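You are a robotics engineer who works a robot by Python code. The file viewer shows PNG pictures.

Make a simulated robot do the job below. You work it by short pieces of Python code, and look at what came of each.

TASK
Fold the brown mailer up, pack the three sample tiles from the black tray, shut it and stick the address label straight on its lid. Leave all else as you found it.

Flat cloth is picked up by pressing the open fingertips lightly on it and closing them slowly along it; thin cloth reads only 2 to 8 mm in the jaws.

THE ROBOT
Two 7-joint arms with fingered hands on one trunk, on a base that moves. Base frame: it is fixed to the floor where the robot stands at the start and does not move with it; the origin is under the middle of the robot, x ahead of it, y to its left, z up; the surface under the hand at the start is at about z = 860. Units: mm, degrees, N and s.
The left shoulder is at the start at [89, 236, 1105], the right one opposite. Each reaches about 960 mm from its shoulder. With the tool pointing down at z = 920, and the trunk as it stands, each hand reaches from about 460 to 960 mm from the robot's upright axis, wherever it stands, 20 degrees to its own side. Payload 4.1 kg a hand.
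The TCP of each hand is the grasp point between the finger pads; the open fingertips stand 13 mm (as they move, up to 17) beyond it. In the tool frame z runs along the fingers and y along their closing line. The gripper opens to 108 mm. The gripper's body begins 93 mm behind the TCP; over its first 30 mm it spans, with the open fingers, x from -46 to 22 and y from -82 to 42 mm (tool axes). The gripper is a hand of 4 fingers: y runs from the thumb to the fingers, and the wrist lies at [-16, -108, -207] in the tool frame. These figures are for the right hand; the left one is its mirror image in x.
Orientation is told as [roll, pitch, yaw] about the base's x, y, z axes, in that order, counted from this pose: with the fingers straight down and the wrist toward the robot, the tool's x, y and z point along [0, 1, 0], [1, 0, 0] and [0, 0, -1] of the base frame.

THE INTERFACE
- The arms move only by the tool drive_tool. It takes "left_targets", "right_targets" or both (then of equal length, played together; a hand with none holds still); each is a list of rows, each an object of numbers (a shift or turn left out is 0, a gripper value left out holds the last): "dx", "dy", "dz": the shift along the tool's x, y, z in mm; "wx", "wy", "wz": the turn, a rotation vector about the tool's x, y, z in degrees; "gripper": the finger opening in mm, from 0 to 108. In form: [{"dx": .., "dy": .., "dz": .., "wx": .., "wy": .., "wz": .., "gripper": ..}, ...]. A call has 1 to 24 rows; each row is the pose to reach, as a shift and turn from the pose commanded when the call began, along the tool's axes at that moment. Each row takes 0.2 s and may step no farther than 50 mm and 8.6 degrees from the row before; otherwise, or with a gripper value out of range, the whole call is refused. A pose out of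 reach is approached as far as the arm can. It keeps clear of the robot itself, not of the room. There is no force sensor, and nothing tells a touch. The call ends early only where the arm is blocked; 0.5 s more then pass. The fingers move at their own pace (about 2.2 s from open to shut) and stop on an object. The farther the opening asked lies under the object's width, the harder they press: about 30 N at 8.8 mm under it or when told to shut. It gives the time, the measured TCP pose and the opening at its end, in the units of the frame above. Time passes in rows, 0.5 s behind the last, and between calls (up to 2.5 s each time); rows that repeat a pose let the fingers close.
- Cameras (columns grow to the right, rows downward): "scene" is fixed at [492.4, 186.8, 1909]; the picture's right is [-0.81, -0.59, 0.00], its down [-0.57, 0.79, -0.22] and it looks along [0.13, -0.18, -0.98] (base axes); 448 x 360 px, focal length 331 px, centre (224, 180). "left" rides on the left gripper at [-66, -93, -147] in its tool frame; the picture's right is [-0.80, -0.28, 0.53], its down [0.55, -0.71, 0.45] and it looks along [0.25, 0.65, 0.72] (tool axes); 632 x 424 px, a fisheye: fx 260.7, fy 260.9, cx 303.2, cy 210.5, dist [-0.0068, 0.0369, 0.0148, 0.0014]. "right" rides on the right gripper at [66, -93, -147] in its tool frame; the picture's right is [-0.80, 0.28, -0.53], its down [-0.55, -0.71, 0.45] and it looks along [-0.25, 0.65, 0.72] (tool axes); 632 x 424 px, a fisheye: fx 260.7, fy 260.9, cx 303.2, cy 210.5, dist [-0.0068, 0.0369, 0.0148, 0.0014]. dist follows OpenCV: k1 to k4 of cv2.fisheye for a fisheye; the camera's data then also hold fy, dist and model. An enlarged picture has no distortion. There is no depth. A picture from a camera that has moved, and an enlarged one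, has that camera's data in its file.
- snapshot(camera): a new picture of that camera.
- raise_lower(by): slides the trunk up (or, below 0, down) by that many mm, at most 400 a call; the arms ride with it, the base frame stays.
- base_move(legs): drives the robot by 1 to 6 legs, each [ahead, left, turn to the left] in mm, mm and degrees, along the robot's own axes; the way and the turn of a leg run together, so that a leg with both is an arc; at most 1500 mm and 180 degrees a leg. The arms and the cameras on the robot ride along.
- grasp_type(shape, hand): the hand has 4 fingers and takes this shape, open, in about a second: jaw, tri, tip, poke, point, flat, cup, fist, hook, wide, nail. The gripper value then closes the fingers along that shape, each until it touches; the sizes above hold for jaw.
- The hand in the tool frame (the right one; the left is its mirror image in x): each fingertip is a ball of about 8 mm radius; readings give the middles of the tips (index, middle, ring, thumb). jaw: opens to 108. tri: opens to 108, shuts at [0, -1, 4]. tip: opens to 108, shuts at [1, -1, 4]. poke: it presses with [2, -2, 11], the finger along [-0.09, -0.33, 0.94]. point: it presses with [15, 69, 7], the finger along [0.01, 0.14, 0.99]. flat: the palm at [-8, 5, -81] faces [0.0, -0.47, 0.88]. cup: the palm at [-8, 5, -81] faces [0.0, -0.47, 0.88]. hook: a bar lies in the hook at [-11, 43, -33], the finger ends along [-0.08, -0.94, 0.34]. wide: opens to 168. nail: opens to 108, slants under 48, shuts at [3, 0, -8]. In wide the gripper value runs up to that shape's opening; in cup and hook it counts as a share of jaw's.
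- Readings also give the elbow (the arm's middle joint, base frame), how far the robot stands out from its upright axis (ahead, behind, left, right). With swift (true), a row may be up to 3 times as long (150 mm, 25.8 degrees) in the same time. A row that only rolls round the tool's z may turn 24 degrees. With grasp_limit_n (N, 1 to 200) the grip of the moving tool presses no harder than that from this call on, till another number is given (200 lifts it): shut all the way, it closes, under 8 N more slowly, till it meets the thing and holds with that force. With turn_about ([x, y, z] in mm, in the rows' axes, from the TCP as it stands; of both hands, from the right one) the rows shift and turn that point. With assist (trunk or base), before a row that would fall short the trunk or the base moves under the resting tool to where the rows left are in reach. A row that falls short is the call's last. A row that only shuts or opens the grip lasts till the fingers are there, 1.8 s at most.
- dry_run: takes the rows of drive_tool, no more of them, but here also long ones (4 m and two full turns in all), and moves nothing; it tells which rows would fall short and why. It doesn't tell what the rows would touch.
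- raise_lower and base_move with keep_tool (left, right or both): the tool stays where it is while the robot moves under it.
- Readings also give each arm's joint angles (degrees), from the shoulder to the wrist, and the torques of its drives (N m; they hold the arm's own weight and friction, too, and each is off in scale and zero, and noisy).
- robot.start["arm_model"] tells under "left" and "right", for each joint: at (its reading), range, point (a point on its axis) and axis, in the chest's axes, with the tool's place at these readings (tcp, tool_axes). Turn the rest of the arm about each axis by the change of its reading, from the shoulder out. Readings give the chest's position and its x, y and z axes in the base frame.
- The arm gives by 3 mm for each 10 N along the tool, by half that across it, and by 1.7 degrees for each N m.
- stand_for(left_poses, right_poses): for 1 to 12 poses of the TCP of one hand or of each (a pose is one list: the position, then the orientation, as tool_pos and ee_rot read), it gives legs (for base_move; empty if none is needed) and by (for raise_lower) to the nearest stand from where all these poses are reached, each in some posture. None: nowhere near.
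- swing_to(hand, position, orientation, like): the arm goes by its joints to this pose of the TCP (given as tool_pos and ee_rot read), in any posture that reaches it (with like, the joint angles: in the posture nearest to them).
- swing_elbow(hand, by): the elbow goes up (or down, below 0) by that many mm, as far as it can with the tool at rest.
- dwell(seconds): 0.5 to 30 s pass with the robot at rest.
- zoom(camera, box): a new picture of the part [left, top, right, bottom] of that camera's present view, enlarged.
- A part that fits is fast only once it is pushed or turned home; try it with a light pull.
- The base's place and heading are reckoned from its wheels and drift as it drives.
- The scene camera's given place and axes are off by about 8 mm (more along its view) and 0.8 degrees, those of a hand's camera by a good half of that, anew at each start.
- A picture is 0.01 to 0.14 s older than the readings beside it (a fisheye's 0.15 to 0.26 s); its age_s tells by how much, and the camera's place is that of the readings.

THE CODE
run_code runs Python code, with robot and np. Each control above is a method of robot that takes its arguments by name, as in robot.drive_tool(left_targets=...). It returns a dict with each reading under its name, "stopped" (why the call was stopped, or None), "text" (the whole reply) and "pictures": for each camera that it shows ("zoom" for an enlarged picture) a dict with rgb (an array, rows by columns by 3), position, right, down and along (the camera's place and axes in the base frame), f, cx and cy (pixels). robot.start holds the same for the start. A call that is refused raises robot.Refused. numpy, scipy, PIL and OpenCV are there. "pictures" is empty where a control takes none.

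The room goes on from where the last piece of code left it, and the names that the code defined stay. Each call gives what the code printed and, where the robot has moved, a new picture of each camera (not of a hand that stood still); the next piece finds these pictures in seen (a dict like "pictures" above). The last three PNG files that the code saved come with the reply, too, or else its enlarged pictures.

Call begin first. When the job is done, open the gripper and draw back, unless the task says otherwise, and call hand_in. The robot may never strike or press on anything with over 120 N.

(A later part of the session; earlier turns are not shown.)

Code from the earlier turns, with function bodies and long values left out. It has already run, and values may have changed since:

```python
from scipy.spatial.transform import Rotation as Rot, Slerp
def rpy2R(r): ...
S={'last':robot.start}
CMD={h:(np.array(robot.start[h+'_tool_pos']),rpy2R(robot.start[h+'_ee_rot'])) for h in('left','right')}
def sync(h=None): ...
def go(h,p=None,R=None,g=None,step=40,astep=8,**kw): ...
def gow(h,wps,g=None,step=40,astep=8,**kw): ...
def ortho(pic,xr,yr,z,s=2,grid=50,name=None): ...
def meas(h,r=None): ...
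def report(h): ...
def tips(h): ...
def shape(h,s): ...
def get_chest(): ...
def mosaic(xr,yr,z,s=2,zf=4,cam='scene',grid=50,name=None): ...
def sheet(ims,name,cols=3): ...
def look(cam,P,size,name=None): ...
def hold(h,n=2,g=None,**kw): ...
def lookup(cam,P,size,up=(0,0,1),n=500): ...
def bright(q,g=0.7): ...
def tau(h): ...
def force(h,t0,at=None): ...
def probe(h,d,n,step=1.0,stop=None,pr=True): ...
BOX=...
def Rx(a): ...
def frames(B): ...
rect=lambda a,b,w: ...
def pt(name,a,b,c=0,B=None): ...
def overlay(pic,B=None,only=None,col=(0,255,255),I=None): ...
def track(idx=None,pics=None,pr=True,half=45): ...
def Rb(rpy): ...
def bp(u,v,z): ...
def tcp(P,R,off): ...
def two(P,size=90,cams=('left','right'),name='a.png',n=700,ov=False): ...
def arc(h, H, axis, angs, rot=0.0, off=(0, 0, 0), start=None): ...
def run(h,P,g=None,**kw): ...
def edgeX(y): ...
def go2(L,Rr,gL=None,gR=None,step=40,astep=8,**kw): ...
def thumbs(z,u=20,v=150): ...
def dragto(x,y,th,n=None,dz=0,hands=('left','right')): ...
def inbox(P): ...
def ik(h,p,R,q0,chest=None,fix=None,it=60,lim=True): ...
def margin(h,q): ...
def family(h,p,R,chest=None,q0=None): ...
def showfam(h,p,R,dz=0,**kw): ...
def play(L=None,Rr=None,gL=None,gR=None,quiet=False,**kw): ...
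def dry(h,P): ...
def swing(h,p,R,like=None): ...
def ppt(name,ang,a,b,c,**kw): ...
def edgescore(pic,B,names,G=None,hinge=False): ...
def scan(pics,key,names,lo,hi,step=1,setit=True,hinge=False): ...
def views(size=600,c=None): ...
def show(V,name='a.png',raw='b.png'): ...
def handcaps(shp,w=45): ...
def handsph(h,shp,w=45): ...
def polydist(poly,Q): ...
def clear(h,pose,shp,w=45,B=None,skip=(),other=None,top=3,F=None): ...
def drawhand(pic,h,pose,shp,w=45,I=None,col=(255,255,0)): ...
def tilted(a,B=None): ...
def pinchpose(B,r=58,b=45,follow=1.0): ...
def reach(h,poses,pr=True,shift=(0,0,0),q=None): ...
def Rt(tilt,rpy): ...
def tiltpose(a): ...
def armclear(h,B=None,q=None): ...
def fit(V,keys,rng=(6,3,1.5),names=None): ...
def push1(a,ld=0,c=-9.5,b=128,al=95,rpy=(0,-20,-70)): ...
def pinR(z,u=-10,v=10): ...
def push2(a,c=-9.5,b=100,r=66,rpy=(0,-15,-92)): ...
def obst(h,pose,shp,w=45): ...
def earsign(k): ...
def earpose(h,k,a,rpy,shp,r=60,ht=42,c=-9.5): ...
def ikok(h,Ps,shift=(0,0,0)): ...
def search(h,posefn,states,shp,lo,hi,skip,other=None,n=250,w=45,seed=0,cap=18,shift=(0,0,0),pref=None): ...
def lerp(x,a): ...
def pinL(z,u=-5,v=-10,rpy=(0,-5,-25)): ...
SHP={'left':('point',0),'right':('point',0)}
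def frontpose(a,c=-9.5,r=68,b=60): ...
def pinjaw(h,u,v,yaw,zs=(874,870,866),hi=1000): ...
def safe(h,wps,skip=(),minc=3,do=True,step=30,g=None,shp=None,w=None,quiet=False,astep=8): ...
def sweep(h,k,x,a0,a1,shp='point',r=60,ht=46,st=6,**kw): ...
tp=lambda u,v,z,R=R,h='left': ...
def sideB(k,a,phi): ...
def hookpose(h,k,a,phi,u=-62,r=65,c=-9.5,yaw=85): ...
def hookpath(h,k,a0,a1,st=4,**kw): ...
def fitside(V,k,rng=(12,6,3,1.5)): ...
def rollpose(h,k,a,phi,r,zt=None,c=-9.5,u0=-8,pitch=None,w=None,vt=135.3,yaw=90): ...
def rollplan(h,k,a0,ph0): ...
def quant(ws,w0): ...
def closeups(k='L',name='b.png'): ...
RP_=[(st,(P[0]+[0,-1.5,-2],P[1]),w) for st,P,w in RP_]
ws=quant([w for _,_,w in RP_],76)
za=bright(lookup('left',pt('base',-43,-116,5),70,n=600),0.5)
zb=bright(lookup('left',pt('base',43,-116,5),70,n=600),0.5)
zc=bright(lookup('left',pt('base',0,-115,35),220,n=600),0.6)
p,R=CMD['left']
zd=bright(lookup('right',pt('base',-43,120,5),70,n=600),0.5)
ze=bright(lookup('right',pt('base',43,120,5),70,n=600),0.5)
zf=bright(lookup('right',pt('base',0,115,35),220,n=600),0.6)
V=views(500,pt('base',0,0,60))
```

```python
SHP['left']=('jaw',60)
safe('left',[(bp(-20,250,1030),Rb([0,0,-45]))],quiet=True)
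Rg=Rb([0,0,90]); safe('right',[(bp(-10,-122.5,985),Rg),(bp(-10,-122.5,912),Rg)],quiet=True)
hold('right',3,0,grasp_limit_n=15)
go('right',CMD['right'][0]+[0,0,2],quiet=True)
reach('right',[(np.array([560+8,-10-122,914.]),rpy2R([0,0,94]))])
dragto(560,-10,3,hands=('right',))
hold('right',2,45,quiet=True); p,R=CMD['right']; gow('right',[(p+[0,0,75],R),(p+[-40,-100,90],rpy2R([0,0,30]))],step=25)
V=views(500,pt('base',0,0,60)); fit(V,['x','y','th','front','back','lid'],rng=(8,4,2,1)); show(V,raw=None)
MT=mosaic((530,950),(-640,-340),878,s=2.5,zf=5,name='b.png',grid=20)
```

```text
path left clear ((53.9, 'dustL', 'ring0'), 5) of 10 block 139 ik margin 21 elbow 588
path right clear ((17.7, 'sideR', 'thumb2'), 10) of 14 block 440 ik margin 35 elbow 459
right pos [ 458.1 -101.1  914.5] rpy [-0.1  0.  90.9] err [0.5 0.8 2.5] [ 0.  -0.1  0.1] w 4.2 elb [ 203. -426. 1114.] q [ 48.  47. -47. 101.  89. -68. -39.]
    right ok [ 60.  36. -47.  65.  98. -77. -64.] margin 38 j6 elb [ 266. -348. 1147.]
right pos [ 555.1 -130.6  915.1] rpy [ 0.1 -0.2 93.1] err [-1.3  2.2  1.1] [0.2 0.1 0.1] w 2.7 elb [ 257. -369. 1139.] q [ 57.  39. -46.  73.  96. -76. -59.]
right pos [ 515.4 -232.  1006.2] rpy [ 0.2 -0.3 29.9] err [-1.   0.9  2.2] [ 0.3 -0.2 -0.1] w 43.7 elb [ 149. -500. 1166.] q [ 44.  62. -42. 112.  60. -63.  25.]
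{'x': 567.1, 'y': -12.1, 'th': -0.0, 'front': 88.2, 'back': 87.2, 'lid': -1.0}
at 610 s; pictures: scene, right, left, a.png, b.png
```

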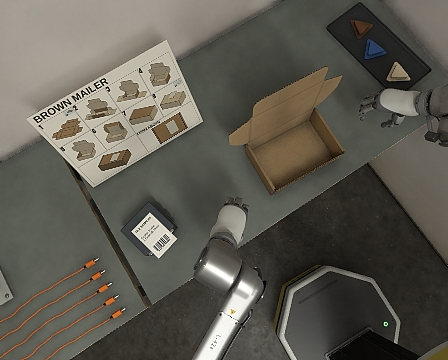

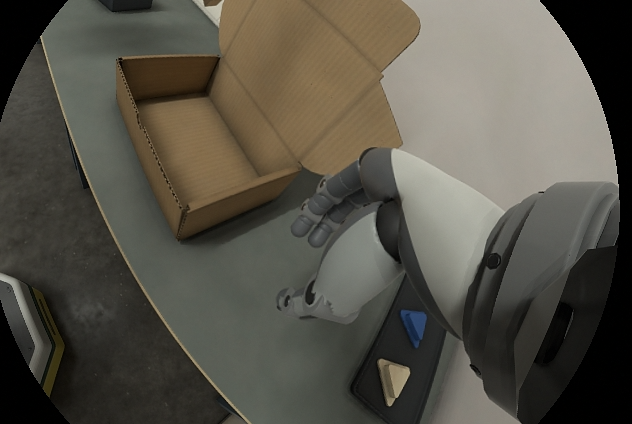

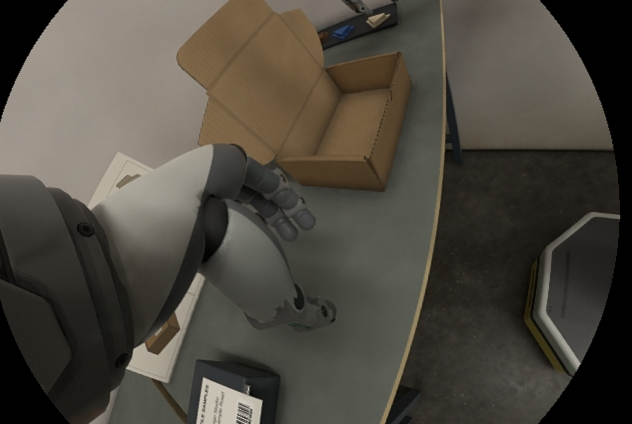

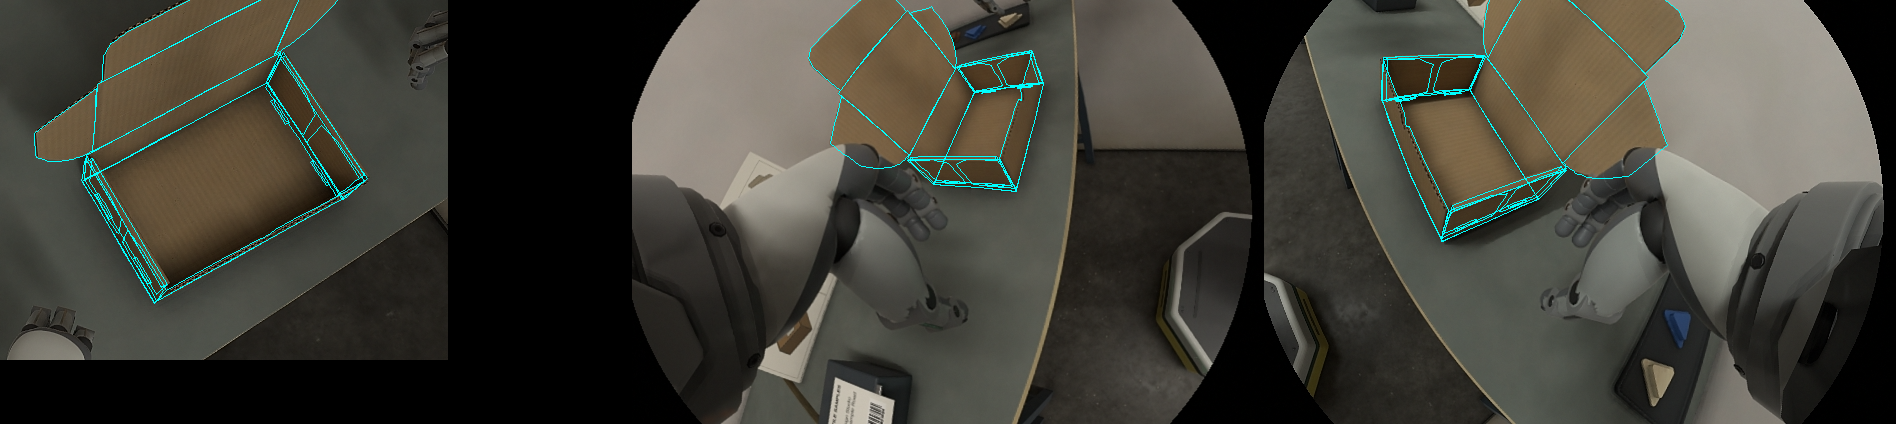

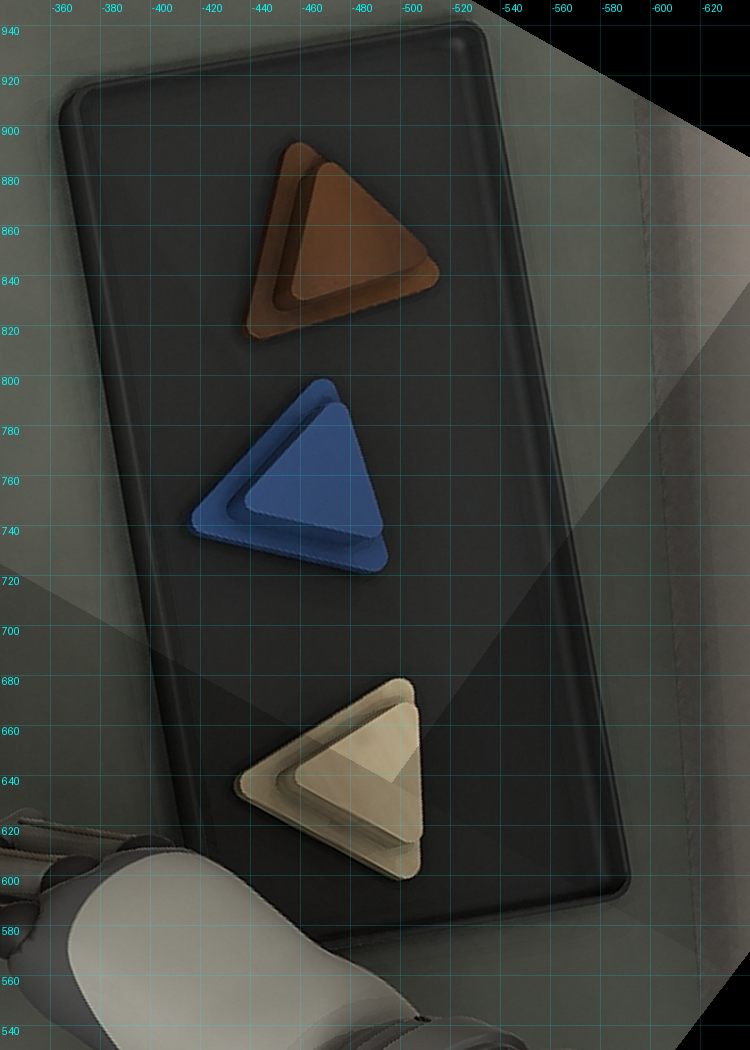

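```python
print(get_chest()[0])
TILES={'cream':(641,-484,-28),'blue':(758,-464,-13),'brown':(854,-476,16)}
for sh in((170,-10,-60),(190,0,-100)):
    print(sh)
    for k,(x,y,a) in TILES.items():
        reach('right',[(np.array([x,y,980.]),rpy2R([0,0,a])),(np.array([x,y,880.]),rpy2R([0,0,a]))],shift=sh)
    reach('right',[(np.array([600,-300,1000.]),rpy2R([0,0,30])),(bp(0,-40,1000),rpy2R([0,0,50])),(bp(0,60,890),rpy2R([0,0,70])),(bp(0,-50,890),rpy2R([0,0,50]))],shift=sh)
```

```text
[-149.9   33.  1265.5]
(170, -10, -60)
    right ok [ 29.  78. -31. 112.  47. -76.  68.] margin 32 j4 elb [ 222. -574. 1149.]
    right ok [ 23.  71. -35. 107.  36. -68.  71.] margin 37 j4 elb [ 216. -563. 1096.]
    right ok [ 46.  65. -38.  88.  52. -68.  43.] margin 47 j6 elb [ 317. -522. 1130.]
    right ok [ 40.  60. -41.  83.  46. -59.  45.] margin 56 j6 elb [ 311. -510. 1083.]
    right ok [ 68.  50. -43.  40.  80. -61. -19.] margin 38 j4 elb [ 425. -423. 1174.]
    right ok [ 68.  42. -49.  21.  90. -52. -33.] margin 19 j4 elb [ 448. -375. 1149.]
    right ok [ 35.  78. -33. 126.  70. -61.  26.] margin 18 j4 elb [ 239. -570. 1164.]
    right ok [ 54.  50. -48. 131.  59. -75.  34.] margin 13 j4 elb [ 387. -447. 1099.]
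    right ok [ 53.  36. -60. 117.  57. -64.  14.] margin 27 j4 elb [ 410. -369. 1041.]
    right ok [ 43.  49. -55. 126.  47. -66.  29.] margin 18 j4 elb [ 349. -452. 1039.]
(190, 0, -100)
    right ok [ 28.  84. -27. 115.  53. -76.  68.] margin 29 j4 elb [ 222. -574. 1145.]
    right ok [ 22.  77. -32. 112.  41. -69.  71.] margin 32 j4 elb [ 218. -568. 1091.]
    right ok [ 47.  70. -36.  93.  56. -71.  43.] margin 44 j6 elb [ 322. -527. 1114.]
    right ok [ 39.  65. -39.  90.  49. -62.  45.] margin 53 j6 elb [ 313. -520. 1066.]
    right ok [ 66.  56. -42.  50.  80. -65. -14.] margin 48 j4 elb [ 422. -446. 1144.]
    right ok [ 60.  52. -42.  46.  80. -57. -18.] margin 44 j4 elb [ 422. -435. 1098.]
    right ok [ 35.  84. -28. 129.  76. -61.  26.] margin 15 j4 elb [ 240. -570. 1158.]
    right ok [ 57.  54. -45. 136.  65. -77.  37.] margin 8 j4 elb [ 406. -450. 1087.]
    right ok [ 54.  39. -57. 123.  59. -68.  17.] margin 21 j4 elb [ 432. -374. 1019.]
    right ok [ 45.  52. -52. 133.  50. -70.  32.] margin 11 j4 elb [ 368. -458. 1021.]
at 610 s; pictures: none, as the robot has not moved
```

```python
for sh in((100,0,-60),):
    print(sh)
    for k,(x,y,a) in list(TILES.items())[:2]:
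        reach('right',[(np.array([x,y,960.]),rpy2R([0,0,a])),(np.array([x,y,880.]),rpy2R([0,0,a]))],shift=sh)
    reach('right',[(np.array([580,-300,990.]),rpy2R([0,0,20])),(bp(0,-40,990),rpy2R([0,0,40])),(bp(0,60,890),rpy2R([0,0,60])),(bp(0,-50,890),rpy2R([0,0,40]))],shift=sh)
for u,v,yaw in((0,68,75),(-15,0,20),(0,-5,60),(0,-62,40),(0,-62,90),(5,-66,10)):
    print(u,v,yaw,clear('right',(bp(u,v,882),Rb([0,0,yaw])),'tri',70,skip=[('base',''),('table','')]))
```

```text
(100, 0, -60)
    right ok [ 38.  68. -35.  96.  45. -74.  61.] margin 41 j6 elb [ 210. -532. 1120.]
    right ok [ 34.  64. -38.  92.  38. -67.  63.] margin 48 j6 elb [ 204. -522. 1081.]
    right ok [ 55.  55. -42.  66.  53. -63.  33.] margin 52 j6 elb [ 309. -458. 1126.]
    right ok [ 51.  51. -44.  61.  50. -55.  33.] margin 59 j4 elb [ 306. -445. 1090.]
    right ok [ 39.  72. -36. 118.  62. -65.  33.] margin 26 j4 elb [ 203. -541. 1140.]
    right ok [ 55.  47. -49. 120.  55. -75.  36.] margin 24 j4 elb [ 330. -417. 1095.]
    right ok [ 55.  34. -59. 106.  56. -63.  17.] margin 38 j4 elb [ 352. -345. 1050.]
    right ok [ 47.  46. -54. 116.  46. -66.  33.] margin 28 j4 elb [ 301. -421. 1044.]
0 68 75 [(-10.3, 'inL', 'index0'), (-7.4, 'eBL', 'index0'), (-5.5, 'sideL', 'index0')]
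-15 0 20 [(8.0, 'front', 'thumb0'), (30.2, 'back', 'ring0'), (34.8, 'lid', 'ring0')]
0 -5 60 [(23.4, 'back', 'ring0'), (26.2, 'lid', 'ring0'), (43.1, 'front', 'thumb0')]
0 -62 40 [(13.2, 'inR', 'thumb0'), (15.1, 'spR', 'thumb0'), (15.8, 'back', 'ring0')]
0 -62 90 [(-5.5, 'inR', 'thumb0'), (-2.8, 'spR', 'thumb0'), (-0.4, 'eFR', 'thumb0')]
5 -66 10 [(12.6, 'back', 'ring0'), (18.5, 'lid', 'ring0'), (20.1, 'inR', 'ring0')]
at 610 s; pictures: none, as the robot has not moved
```

```python
safe('left',[(np.array([520,280,1060.]),rpy2R([0,0,-30]))],quiet=True)
go('right',[580,-300,990],[0,0,15],quiet=True)
S['last']=robot.raise_lower(by=-60,keep_tool='both')
r=robot.base_move(legs=[[100,0,0]],keep_tool='both'); S['last']=r; sync(); report('left'); report('right')
shape('right','tri'); hold('right',2,80,quiet=True); SHP['right']=('tri',80)
safe('right',[(np.array([660,-530,960.]),rpy2R([0,0,-15]))],do=False)
safe('right',[(np.array([650,-490,960.]),rpy2R([0,0,-28]))])
robot.dwell(seconds=0.5)
def topview(cam,c,size,z,n=600,name=None):
    p=look(cam,[c[0],c[1],z],size*1.5); s=n/size
    I=ortho(bright(p),(c[0]-size/2,c[0]+size/2),(c[1]-size/2,c[1]+size/2),z,s=s,grid=20); return I,p
Ia,pa=topview('right',(641,-484),130,880); Ib,pb=topview('scene',(641,-484),130,880); Ic,pc=topview('right',(758,-464),130,880); Id,pd=topview('scene',(758,-464),130,880)
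sheet([Ia,Ib,Ic,Id],'a.png',2); print(S['last']['right_fingertips'])
```

```text
path left clear ((118.2, 'dustL', 'index0'), 8) of 9 block 134 ik margin 25 elbow 578
left pos [ 518.6  279.6 1060.4] rpy [ -0.1   0.3 -30. ] err [0. 0. 0.] [0. 0. 0.] w 59.6 elb [ 220.  603. 1170.] q [ 48.  71. -35. 132.  69. -73.  38.]
right pos [ 576.4 -296.4  993.1] rpy [ 0.1  0.  15.3] err [0. 0. 0.] [0. 0. 0.] w 43.7 elb [ 198. -541. 1139.] q [ 39.  72. -36. 120.  58. -68.  40.]
right tri [[8.9, 59.2, 4.4], [-8.1, 61.2, 4.6], [-27.1, -9.1, -54.9], [-7.1, -61.6, 1.4]] 106.1
path right clear ((87.7, 'table', 'index2'), 25) of 26 block 662 ik margin 27 elbow 545
path right clear ((87.7, 'table', 'index2'), 20) of 21 block 660 ik margin 27 elbow 540
right pos [ 649.5 -490.9  959.1] rpy [  0.2  -0.  -28.1] err [-0.5 -0.9 -0.9] [ 0.2 -0.1 -0.1] w 77.9 elb [ 211. -527. 1124.] q [ 39.  68. -35.  94.  45. -73.  59.]
[[8.7, 48.3, 4.2], [-9.4, 47.4, 4.3], [-26.8, -6.2, -59.9], [-4.6, -47.2, 2.9]]
at 622 s; pictures: scene, right, left, a.png
```

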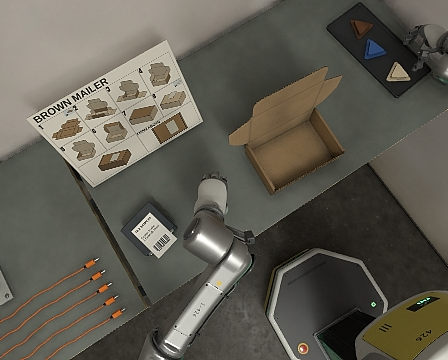

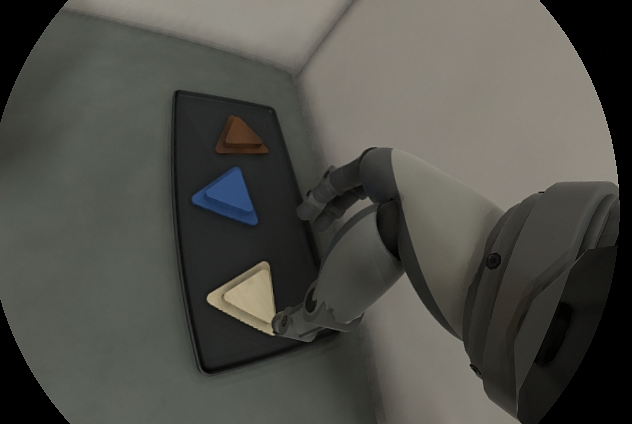

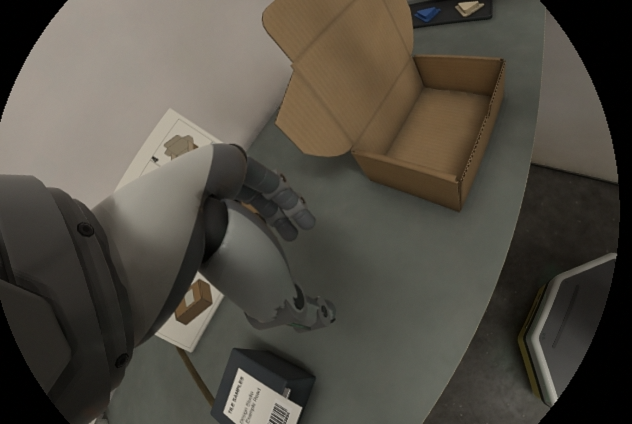

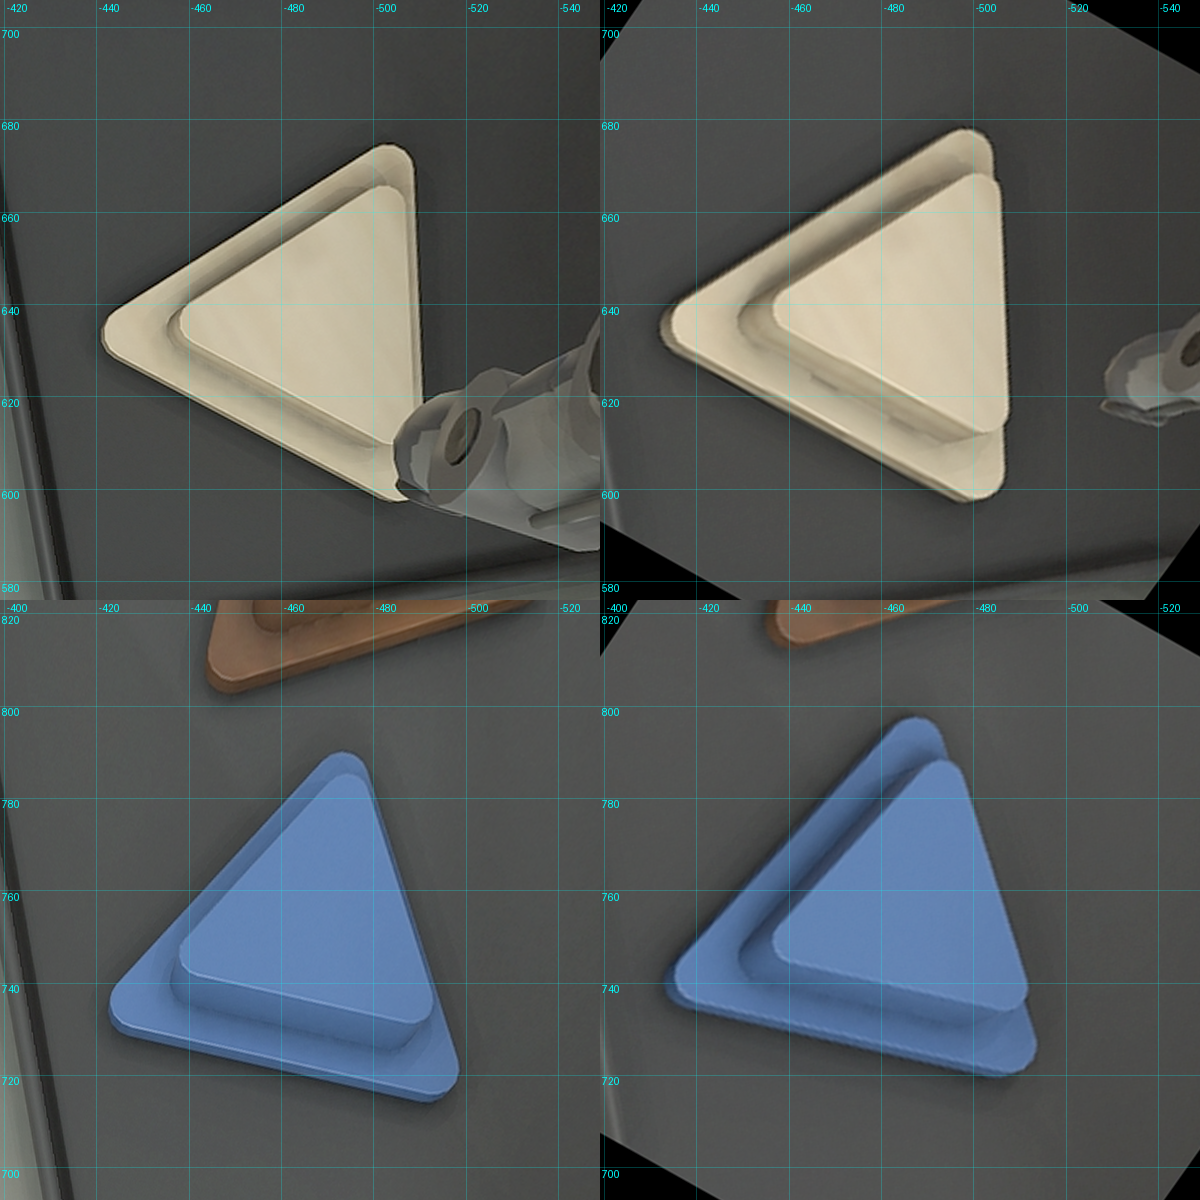

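```python
def picktile(x,y,a):
    R=rpy2R([0,0,a]); p=np.array([x,y,0])+R[:,1]*4.7+R[:,0]*0.5
    safe('right',[(p+[0,0,930],R)],g=72,quiet=True,shp='tri',w=72)
    go('right',p+[0,0,895],step=12,quiet=True)
    e=np.mean([meas('right',hold('right',1,quiet=True))[0] for _ in range(3)],0)-CMD['right'][0]; print('offset',e)
    go('right',p+[0,0,880]-e,step=5)
    hold('right',4,0,grasp_limit_n=10); print(S['last']['right_fingertips'])
    go('right',CMD['right'][0]+[0,0,25],step=6,quiet=True); go('right',CMD['right'][0]+[0,0,55],step=15)
    robot.dwell(seconds=0.5)
    sheet([bright(lookup('right',meas('right')[0],130,n=600)),bright(lookup('left',meas('right')[0],160,n=600))],'a.png')
picktile(638,-489,-28.4)
```

```text
path right clear ((57.7, 'table', 'index2'), 3) of 4 block 759 ik margin 43 elbow 527
offset [-0.5 -0.2  0.3]
right pos [ 642.9 -491.2  880.2] rpy [  0.1   0.2 -28.5] err [ 0.  -0.7  0.5] [ 0.2  0.1 -0.1] w 74.0 elb [ 201. -522. 1088.] q [ 34.  64. -38.  91.  39. -66.  62.]
right pos [ 642.9 -491.1  880.7] rpy [  0.1   0.1 -28.5] err [ 0.  -0.6  1. ] [ 0.1  0.  -0.1] w 47.8 elb [ 201. -522. 1088.] q [ 34.  64. -38.  91.  39. -66.  62.]
[[10.1, 33.3, 5.3], [-10.2, 29.2, 4.0], [-27.0, -6.6, -66.8], [-2.1, -33.8, 2.6]]
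right pos [ 644.2 -490.5  959.6] rpy [  0.1   0.1 -28.6] err [ 1.4  0.1 -0.1] [ 0.1  0.  -0.2] w 0.1 elb [ 209. -531. 1122.] q [ 38.  68. -34.  95.  45. -74.  60.]
at 631 s; pictures: scene, right, a.png
```

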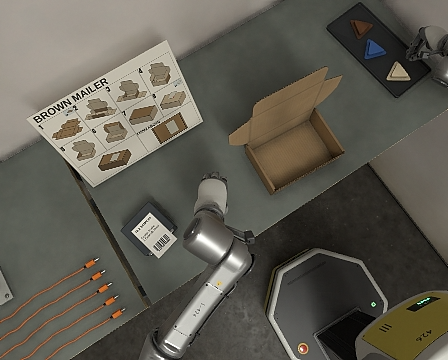

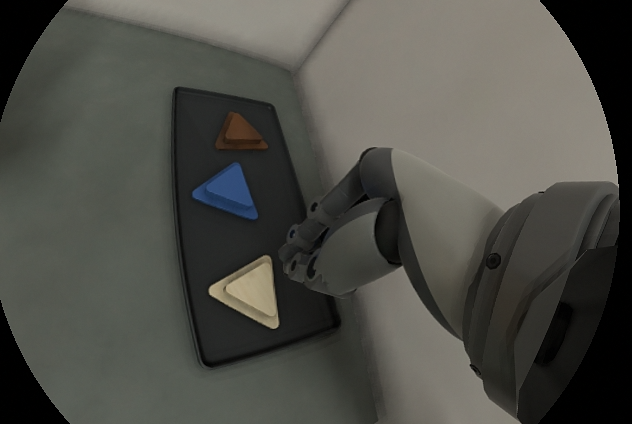

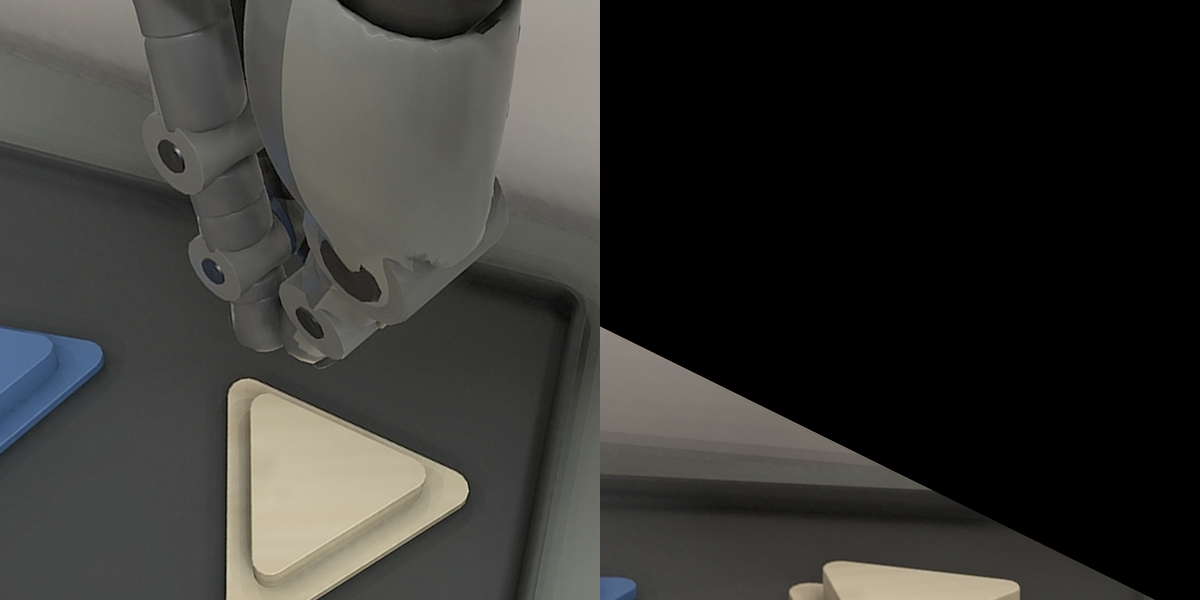

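```python
hold('right',2,72,grasp_limit_n=200); SHP['right']=('tri',72)
print(S['last']['right_fingertips'])
a=bright(lookup('right',[638,-489,872],130,n=700))
I,p=topview('right',(638,-489),130,879,n=700)
I2,p2=topview('scene',(740,-480),340,879,n=700)
sheet([a,I,I2],'a.png')
print(p['position'])
```

```text
right pos [ 643.1 -489.6  957.7] rpy [  0.1   0.1 -28.6] err [ 0.2  0.9 -2. ] [ 0.1  0.  -0.2] w 71.6 elb [ 205. -529. 1119.] q [ 38.  68. -35.  95.  45. -74.  60.]
[[10.3, 44.1, 4.3], [-9.3, 44.2, 4.0], [-26.0, -7.3, -58.8], [-5.6, -44.1, 2.9]]
[ 588.8 -388.4 1116.5]
at 633 s; pictures: scene, right
```

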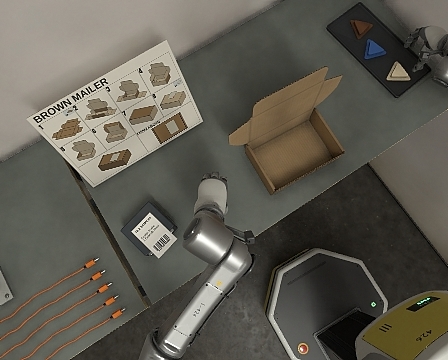

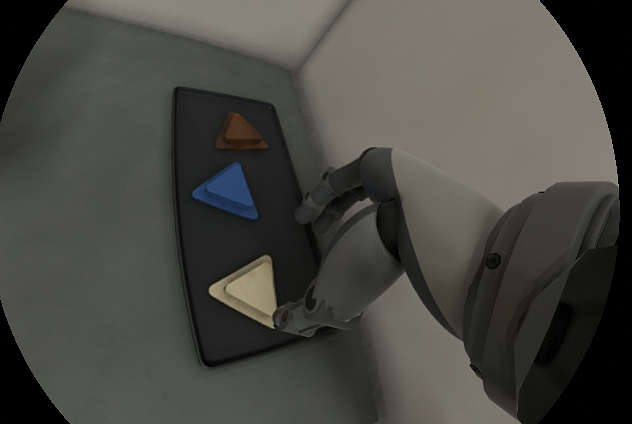

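View a.png

```text
The path a.png is not an absolute path, it should start with `/`. Maybe you meant /a.png?
```

```python
import os; print(os.getcwd())
sheet([a,I,I2],'b.png')
```

```text
/workdir/runs/start0
at 633 s; pictures: none, as the robot has not moved
```

View /workdir/runs/start0/b.png

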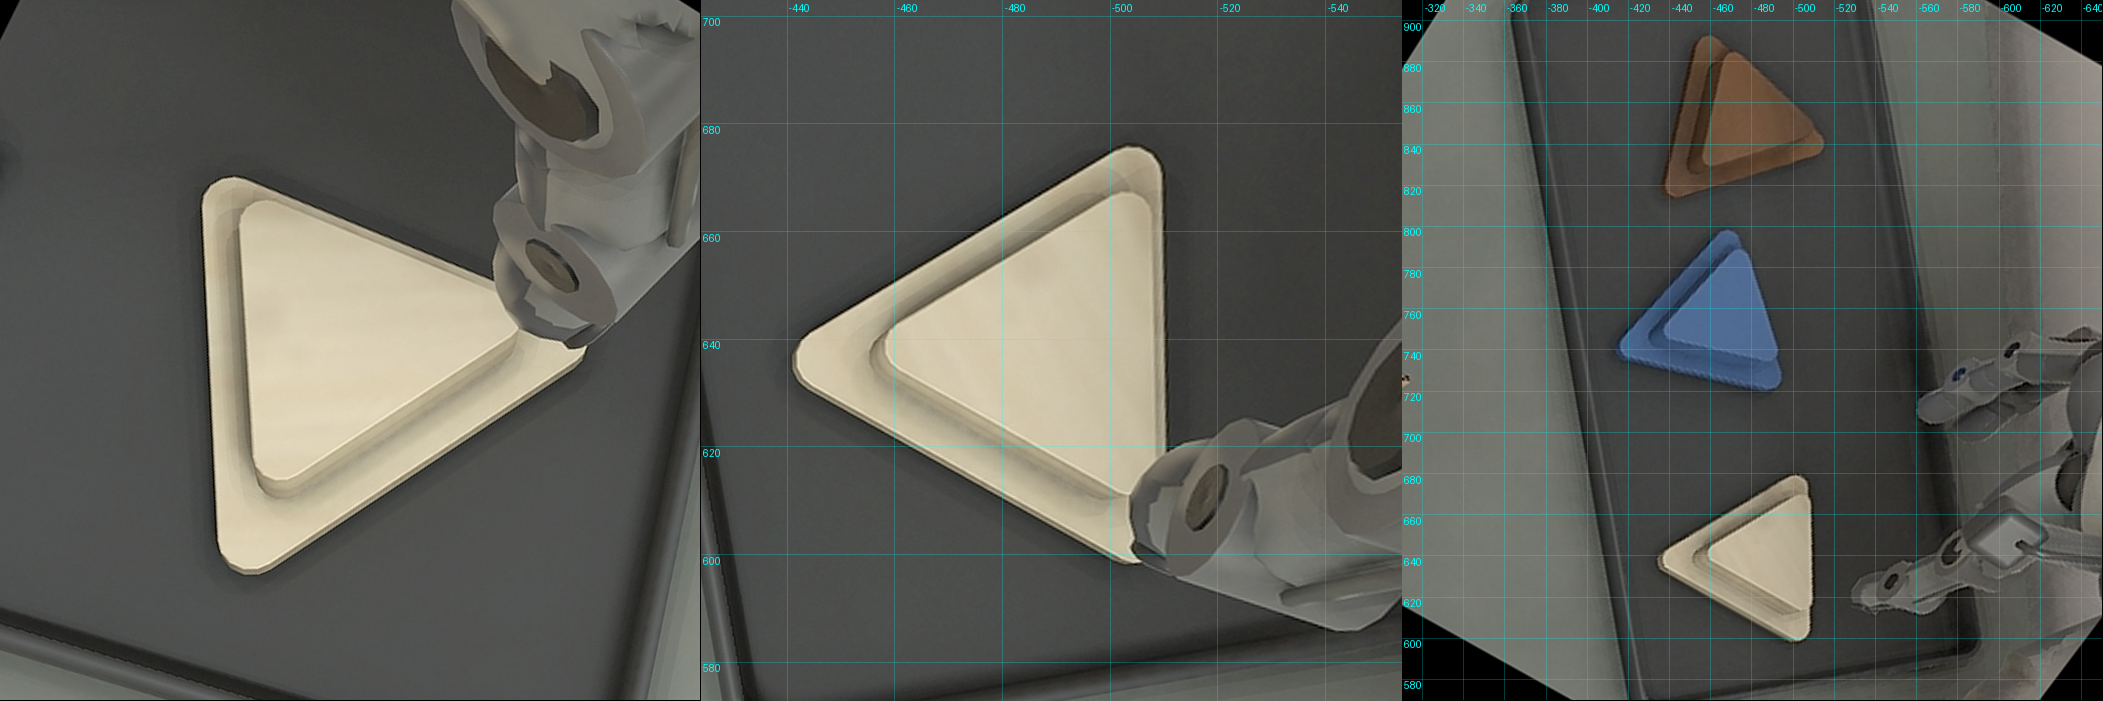

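```python
zb=lookup('right',[755,-468,872],110,n=700); zr=lookup('right',[852,-479,872],110,n=700)
def br(p,k):
    q=dict(p); x=p['rgb'].astype(float); q['rgb']=np.clip(255*(x/255*k)**0.8,0,255).astype('u1'); return q
sheet([br(zb,2.0),br(zr,2.5)],'a.png')
print(zb['along'],zr['along'])
```

```text
[ 0.5 -0.3 -0.8] [ 0.7 -0.2 -0.7]
at 633 s; pictures: a.png
```

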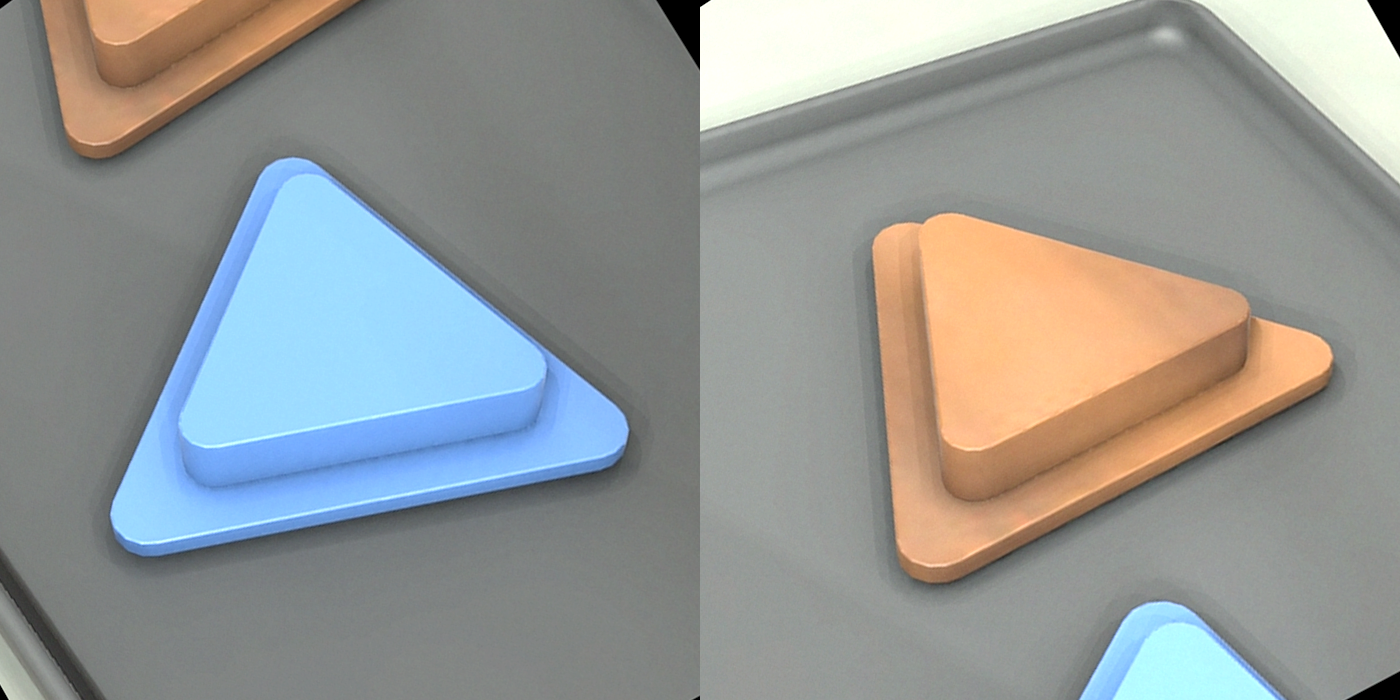

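```python
R=rpy2R([0,0,-29.3]); 
# level thumb and finger tips: tilt about tool x by 1.5 deg
def tileR(a,t=1.5):
    R=rpy2R([0,0,a]); return R@Rot.from_rotvec([-np.radians(t),0,0]).as_matrix()
R=tileR(-29.3); T=np.array([[10.1,33.3,5.3],[-10.2,29.2,4],[-2.1,-33.8,2.6]])
print((T@R.T)[:,2])
p=np.array([639.4,-490.1,0])+rpy2R([0,0,-29.3])[:,1]*4.7
go('right',p+[0,0,900],R,g=60,step=15)
go('right',p+[0,0,885],R,step=5)
print(S['last']['right_fingertips'])
probe('right',[0,0,-1],8,1.0,stop=5)
sheet([bright(lookup('right',[639.4,-490,875],110,n=700))],'a.png')
```

```text
[-4.4 -3.2 -3.5]
right pos [ 643.2 -491.8  899.2] rpy [ -0.1  -1.5 -29.4] err [-0.3  0.6 -0.8] [-0.1  0.  -0.1] w 59.5 elb [ 199. -523. 1093.] q [ 33.  65. -37.  92.  38. -68.  64.]
right pos [ 645.3 -491.5  885.8] rpy [ -0.1  -1.5 -29.4] err [1.8 0.9 0.8] [-0.1  0.  -0.1] w 59.2 elb [ 200. -520. 1085.] q [ 33.  64. -37.  91.  36. -66.  64.]
[[9.8, 36.8, 3.7], [-8.8, 36.0, 3.9], [-26.6, -8.0, -60.1], [-4.3, -37.9, 2.5]]
0 cmd [ 643.5 -492.4  884. ] meas [ 643.7 -491.9  884.1] lag -0.7 F [-2.6 -0.2  1.6] tipz [881.3 881.2 944.  880.6] df [0. 0. 0. 0.]
1 cmd [ 643.5 -492.4  883. ] meas [ 643.6 -492.   883.9] lag 0.1 F [-2.2 -0.1  1. ] tipz [881.1 881.  943.8 880.4] df [0. 0. 0. 0.]
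2 cmd [ 643.5 -492.4  882. ] meas [ 644.7 -492.9  883. ] lag 0.2 F [-1.1 -0.1  0.5] tipz [880.2 880.1 942.9 879.5] df [0. 0. 0. 0.]
3 cmd [ 643.5 -492.4  881. ] meas [ 642.9 -493.1  882.3] lag 0.5 F [-2.2 -0.1  1.1] tipz [879.5 879.4 942.2 878.8] df [0. 0. 0. 0.]
4 cmd [ 643.5 -492.4  880. ] meas [ 644.6 -492.   880.3] lag -0.5 F [-1.5 -0.1  1. ] tipz [877.5 877.4 940.2 876.8] df [0. 0. 0. 0.]
5 cmd [ 643.5 -492.4  879. ] meas [ 644.3 -491.5  878.7] lag -1.1 F [-2.9  0.3  1.8] tipz [875.9 875.8 938.6 875.2] df [0. 0. 0. 0.]
6 cmd [ 643.5 -492.4  878. ] meas [ 645.2 -492.9  877.5] lag -1.3 F [-0.4  0.2  0.7] tipz [874.7 874.6 937.5 874. ] df [0. 0. 0. 0.]
7 cmd [ 643.5 -492.4  877. ] meas [ 642.9 -493.7  878.1] lag 0.3 F [-3.   0.   3.5] tipz [875.  875.2 938.  874.6] df [2.1 0.  0.  0. ]
at 639 s; pictures: scene, right, a.png
```

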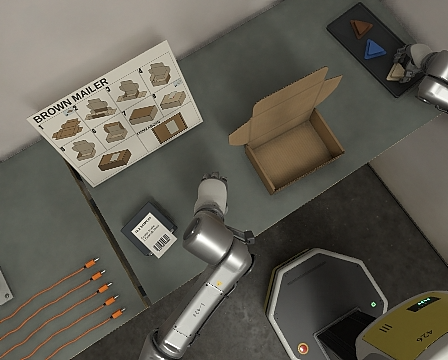

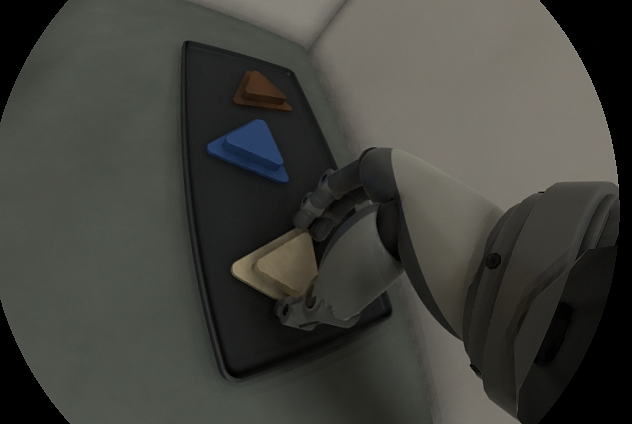

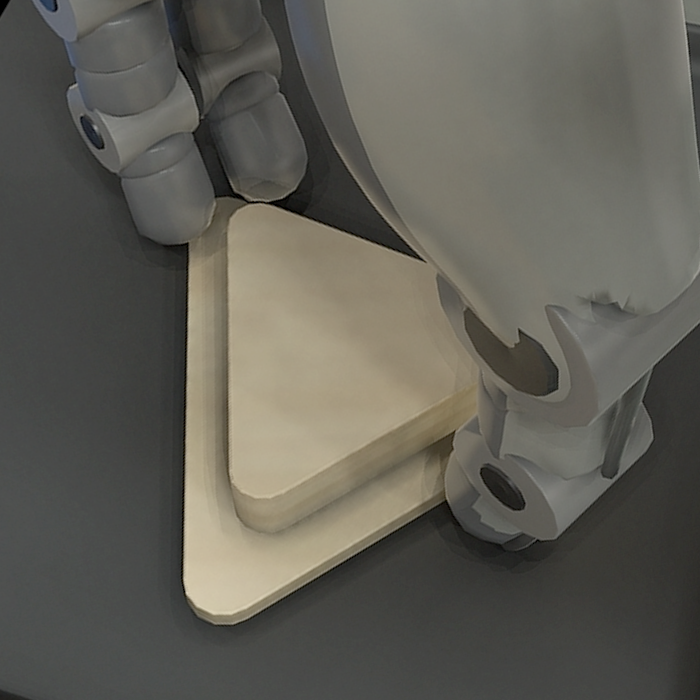

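```python
go('right',CMD['right'][0]+[0,0,1.0],quiet=True)
t0=tau('right')
for g in (54,50,46,42):
    hold('right',3,g,grasp_limit_n=7,quiet=True); print(g,S['last']['right_width'],S['last']['right_fingertips'],tips('right')[:,2],force('right',t0))
sheet([bright(lookup('right',[639.4,-490,875],110,n=700))],'a.png')
```

```text
54 53.1 [[9.6, 36.0, 4.5], [-9.9, 35.1, 3.6], [-27.2, -7.1, -67.0], [-3.0, -31.7, 2.2]] [875.5 876.4 946.  876.3] [0.3 0.6 2.3]
50 51.4 [[10.1, 35.1, 5.0], [-10.2, 32.8, 3.8], [-27.0, -4.7, -70.0], [-3.0, -31.7, 2.2]] [875.1 876.2 948.9 876. ] [-0.6  0.2  3.3]
46 51.1 [[9.5, 34.9, 4.0], [-10.2, 32.8, 3.8], [-27.0, -4.7, -70.0], [-3.0, -31.7, 2.2]] [875.4 875.5 948.4 875.5] [-2.2  0.4  3.7]
42 51.1 [[9.5, 34.9, 4.0], [-10.2, 32.8, 3.8], [-27.0, -4.7, -70.0], [-3.0, -31.7, 2.2]] [875.4 875.5 948.4 875.5] [-0.2  0.5  2.5]
at 643 s; pictures: scene, right, a.png
```

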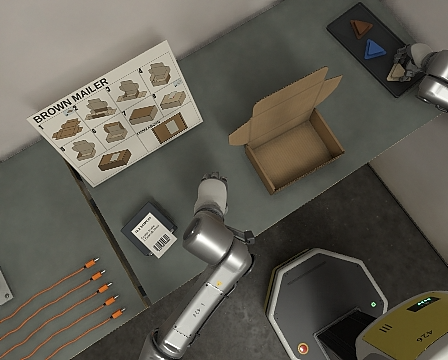

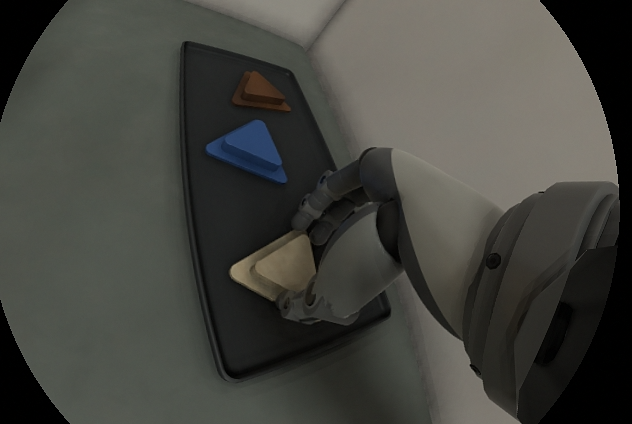

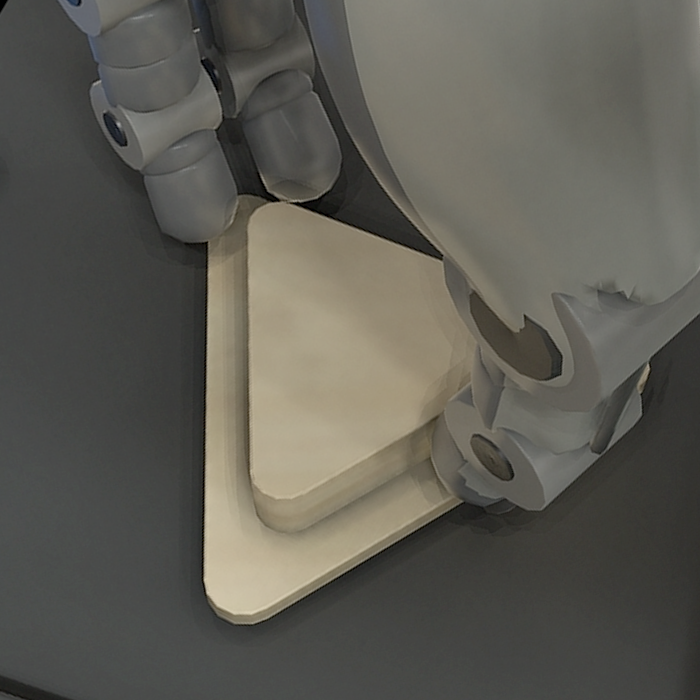

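```python
for i in range(3):
    go('right',CMD['right'][0]+[0,0,1.0],quiet=True); hold('right',3,38,quiet=True)
    print(i,CMD['right'][0][2],S['last']['right_width'],S['last']['right_fingertips'],tips('right')[:,2],force('right',t0))
sheet([bright(lookup('right',[639.4,-490,875],110,n=700))],'a.png')
```

```text
0 879.0 50.6 [[9.5, 34.9, 4.0], [-10.2, 32.8, 3.8], [-27.0, -4.7, -70.0], [-3.0, -31.7, 2.2]] [875.4 875.6 948.6 875.7] [-1.1  0.8  1.3]
1 880.0 50.6 [[9.5, 34.9, 4.0], [-10.2, 32.8, 3.8], [-27.0, -4.7, -70.0], [-3.0, -31.7, 2.2]] [878.2 878.4 951.2 878.3] [-1.8  0.8  0.4]
2 881.0 50.6 [[9.5, 34.9, 4.0], [-10.2, 32.8, 3.8], [-27.0, -4.7, -70.0], [-3.0, -31.7, 2.2]] [877.5 877.7 950.5 877.6] [-1.8  0.9  0.3]
at 647 s; pictures: scene, a.png
```

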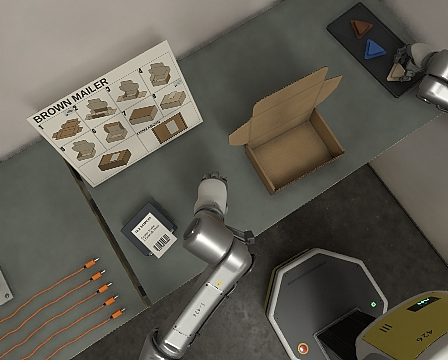

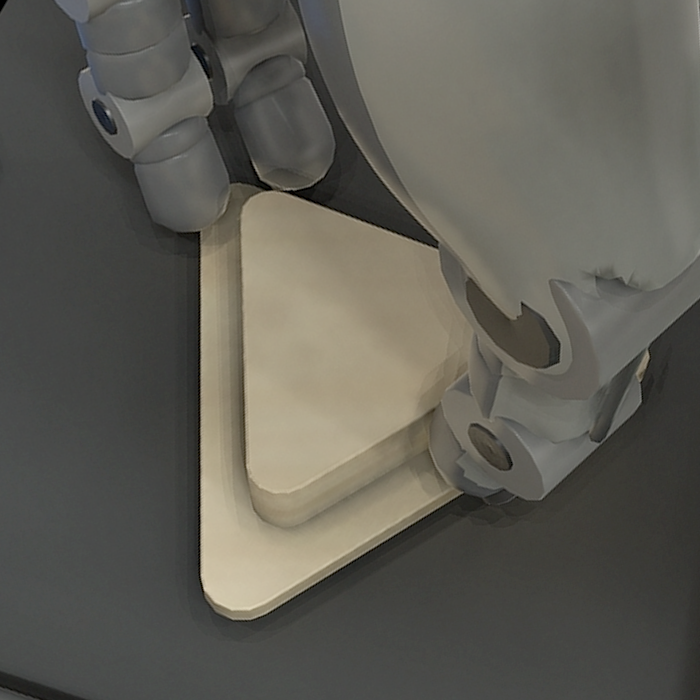

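```python
ims=[]
for dz in (4,8):
    go('right',CMD['right'][0]+[0,0,dz],step=2,quiet=True); hold('right',3,quiet=True)
    print(CMD['right'][0][2],S['last']['right_width'],S['last']['right_fingertips'],tips('right')[:,2],force('right',t0))
    ims.append(bright(lookup('right',[639.4,-490,CMD['right'][0][2]-6],110,n=700)))
sheet(ims,'a.png')
```

```text
885.0 50.6 [[9.5, 34.9, 4.0], [-10.2, 32.8, 3.8], [-27.0, -4.7, -70.0], [-3.0, -31.7, 2.2]] [883.  883.2 956.  883.1] [-1.5  0.8  1. ]
893.0 50.6 [[9.5, 34.9, 4.0], [-10.2, 32.8, 3.8], [-27.0, -4.7, -70.0], [-3.0, -31.7, 2.2]] [890.1 890.3 963.1 890.2] [-3.3  1.3  1.7]
at 650 s; pictures: scene, right, a.png
```

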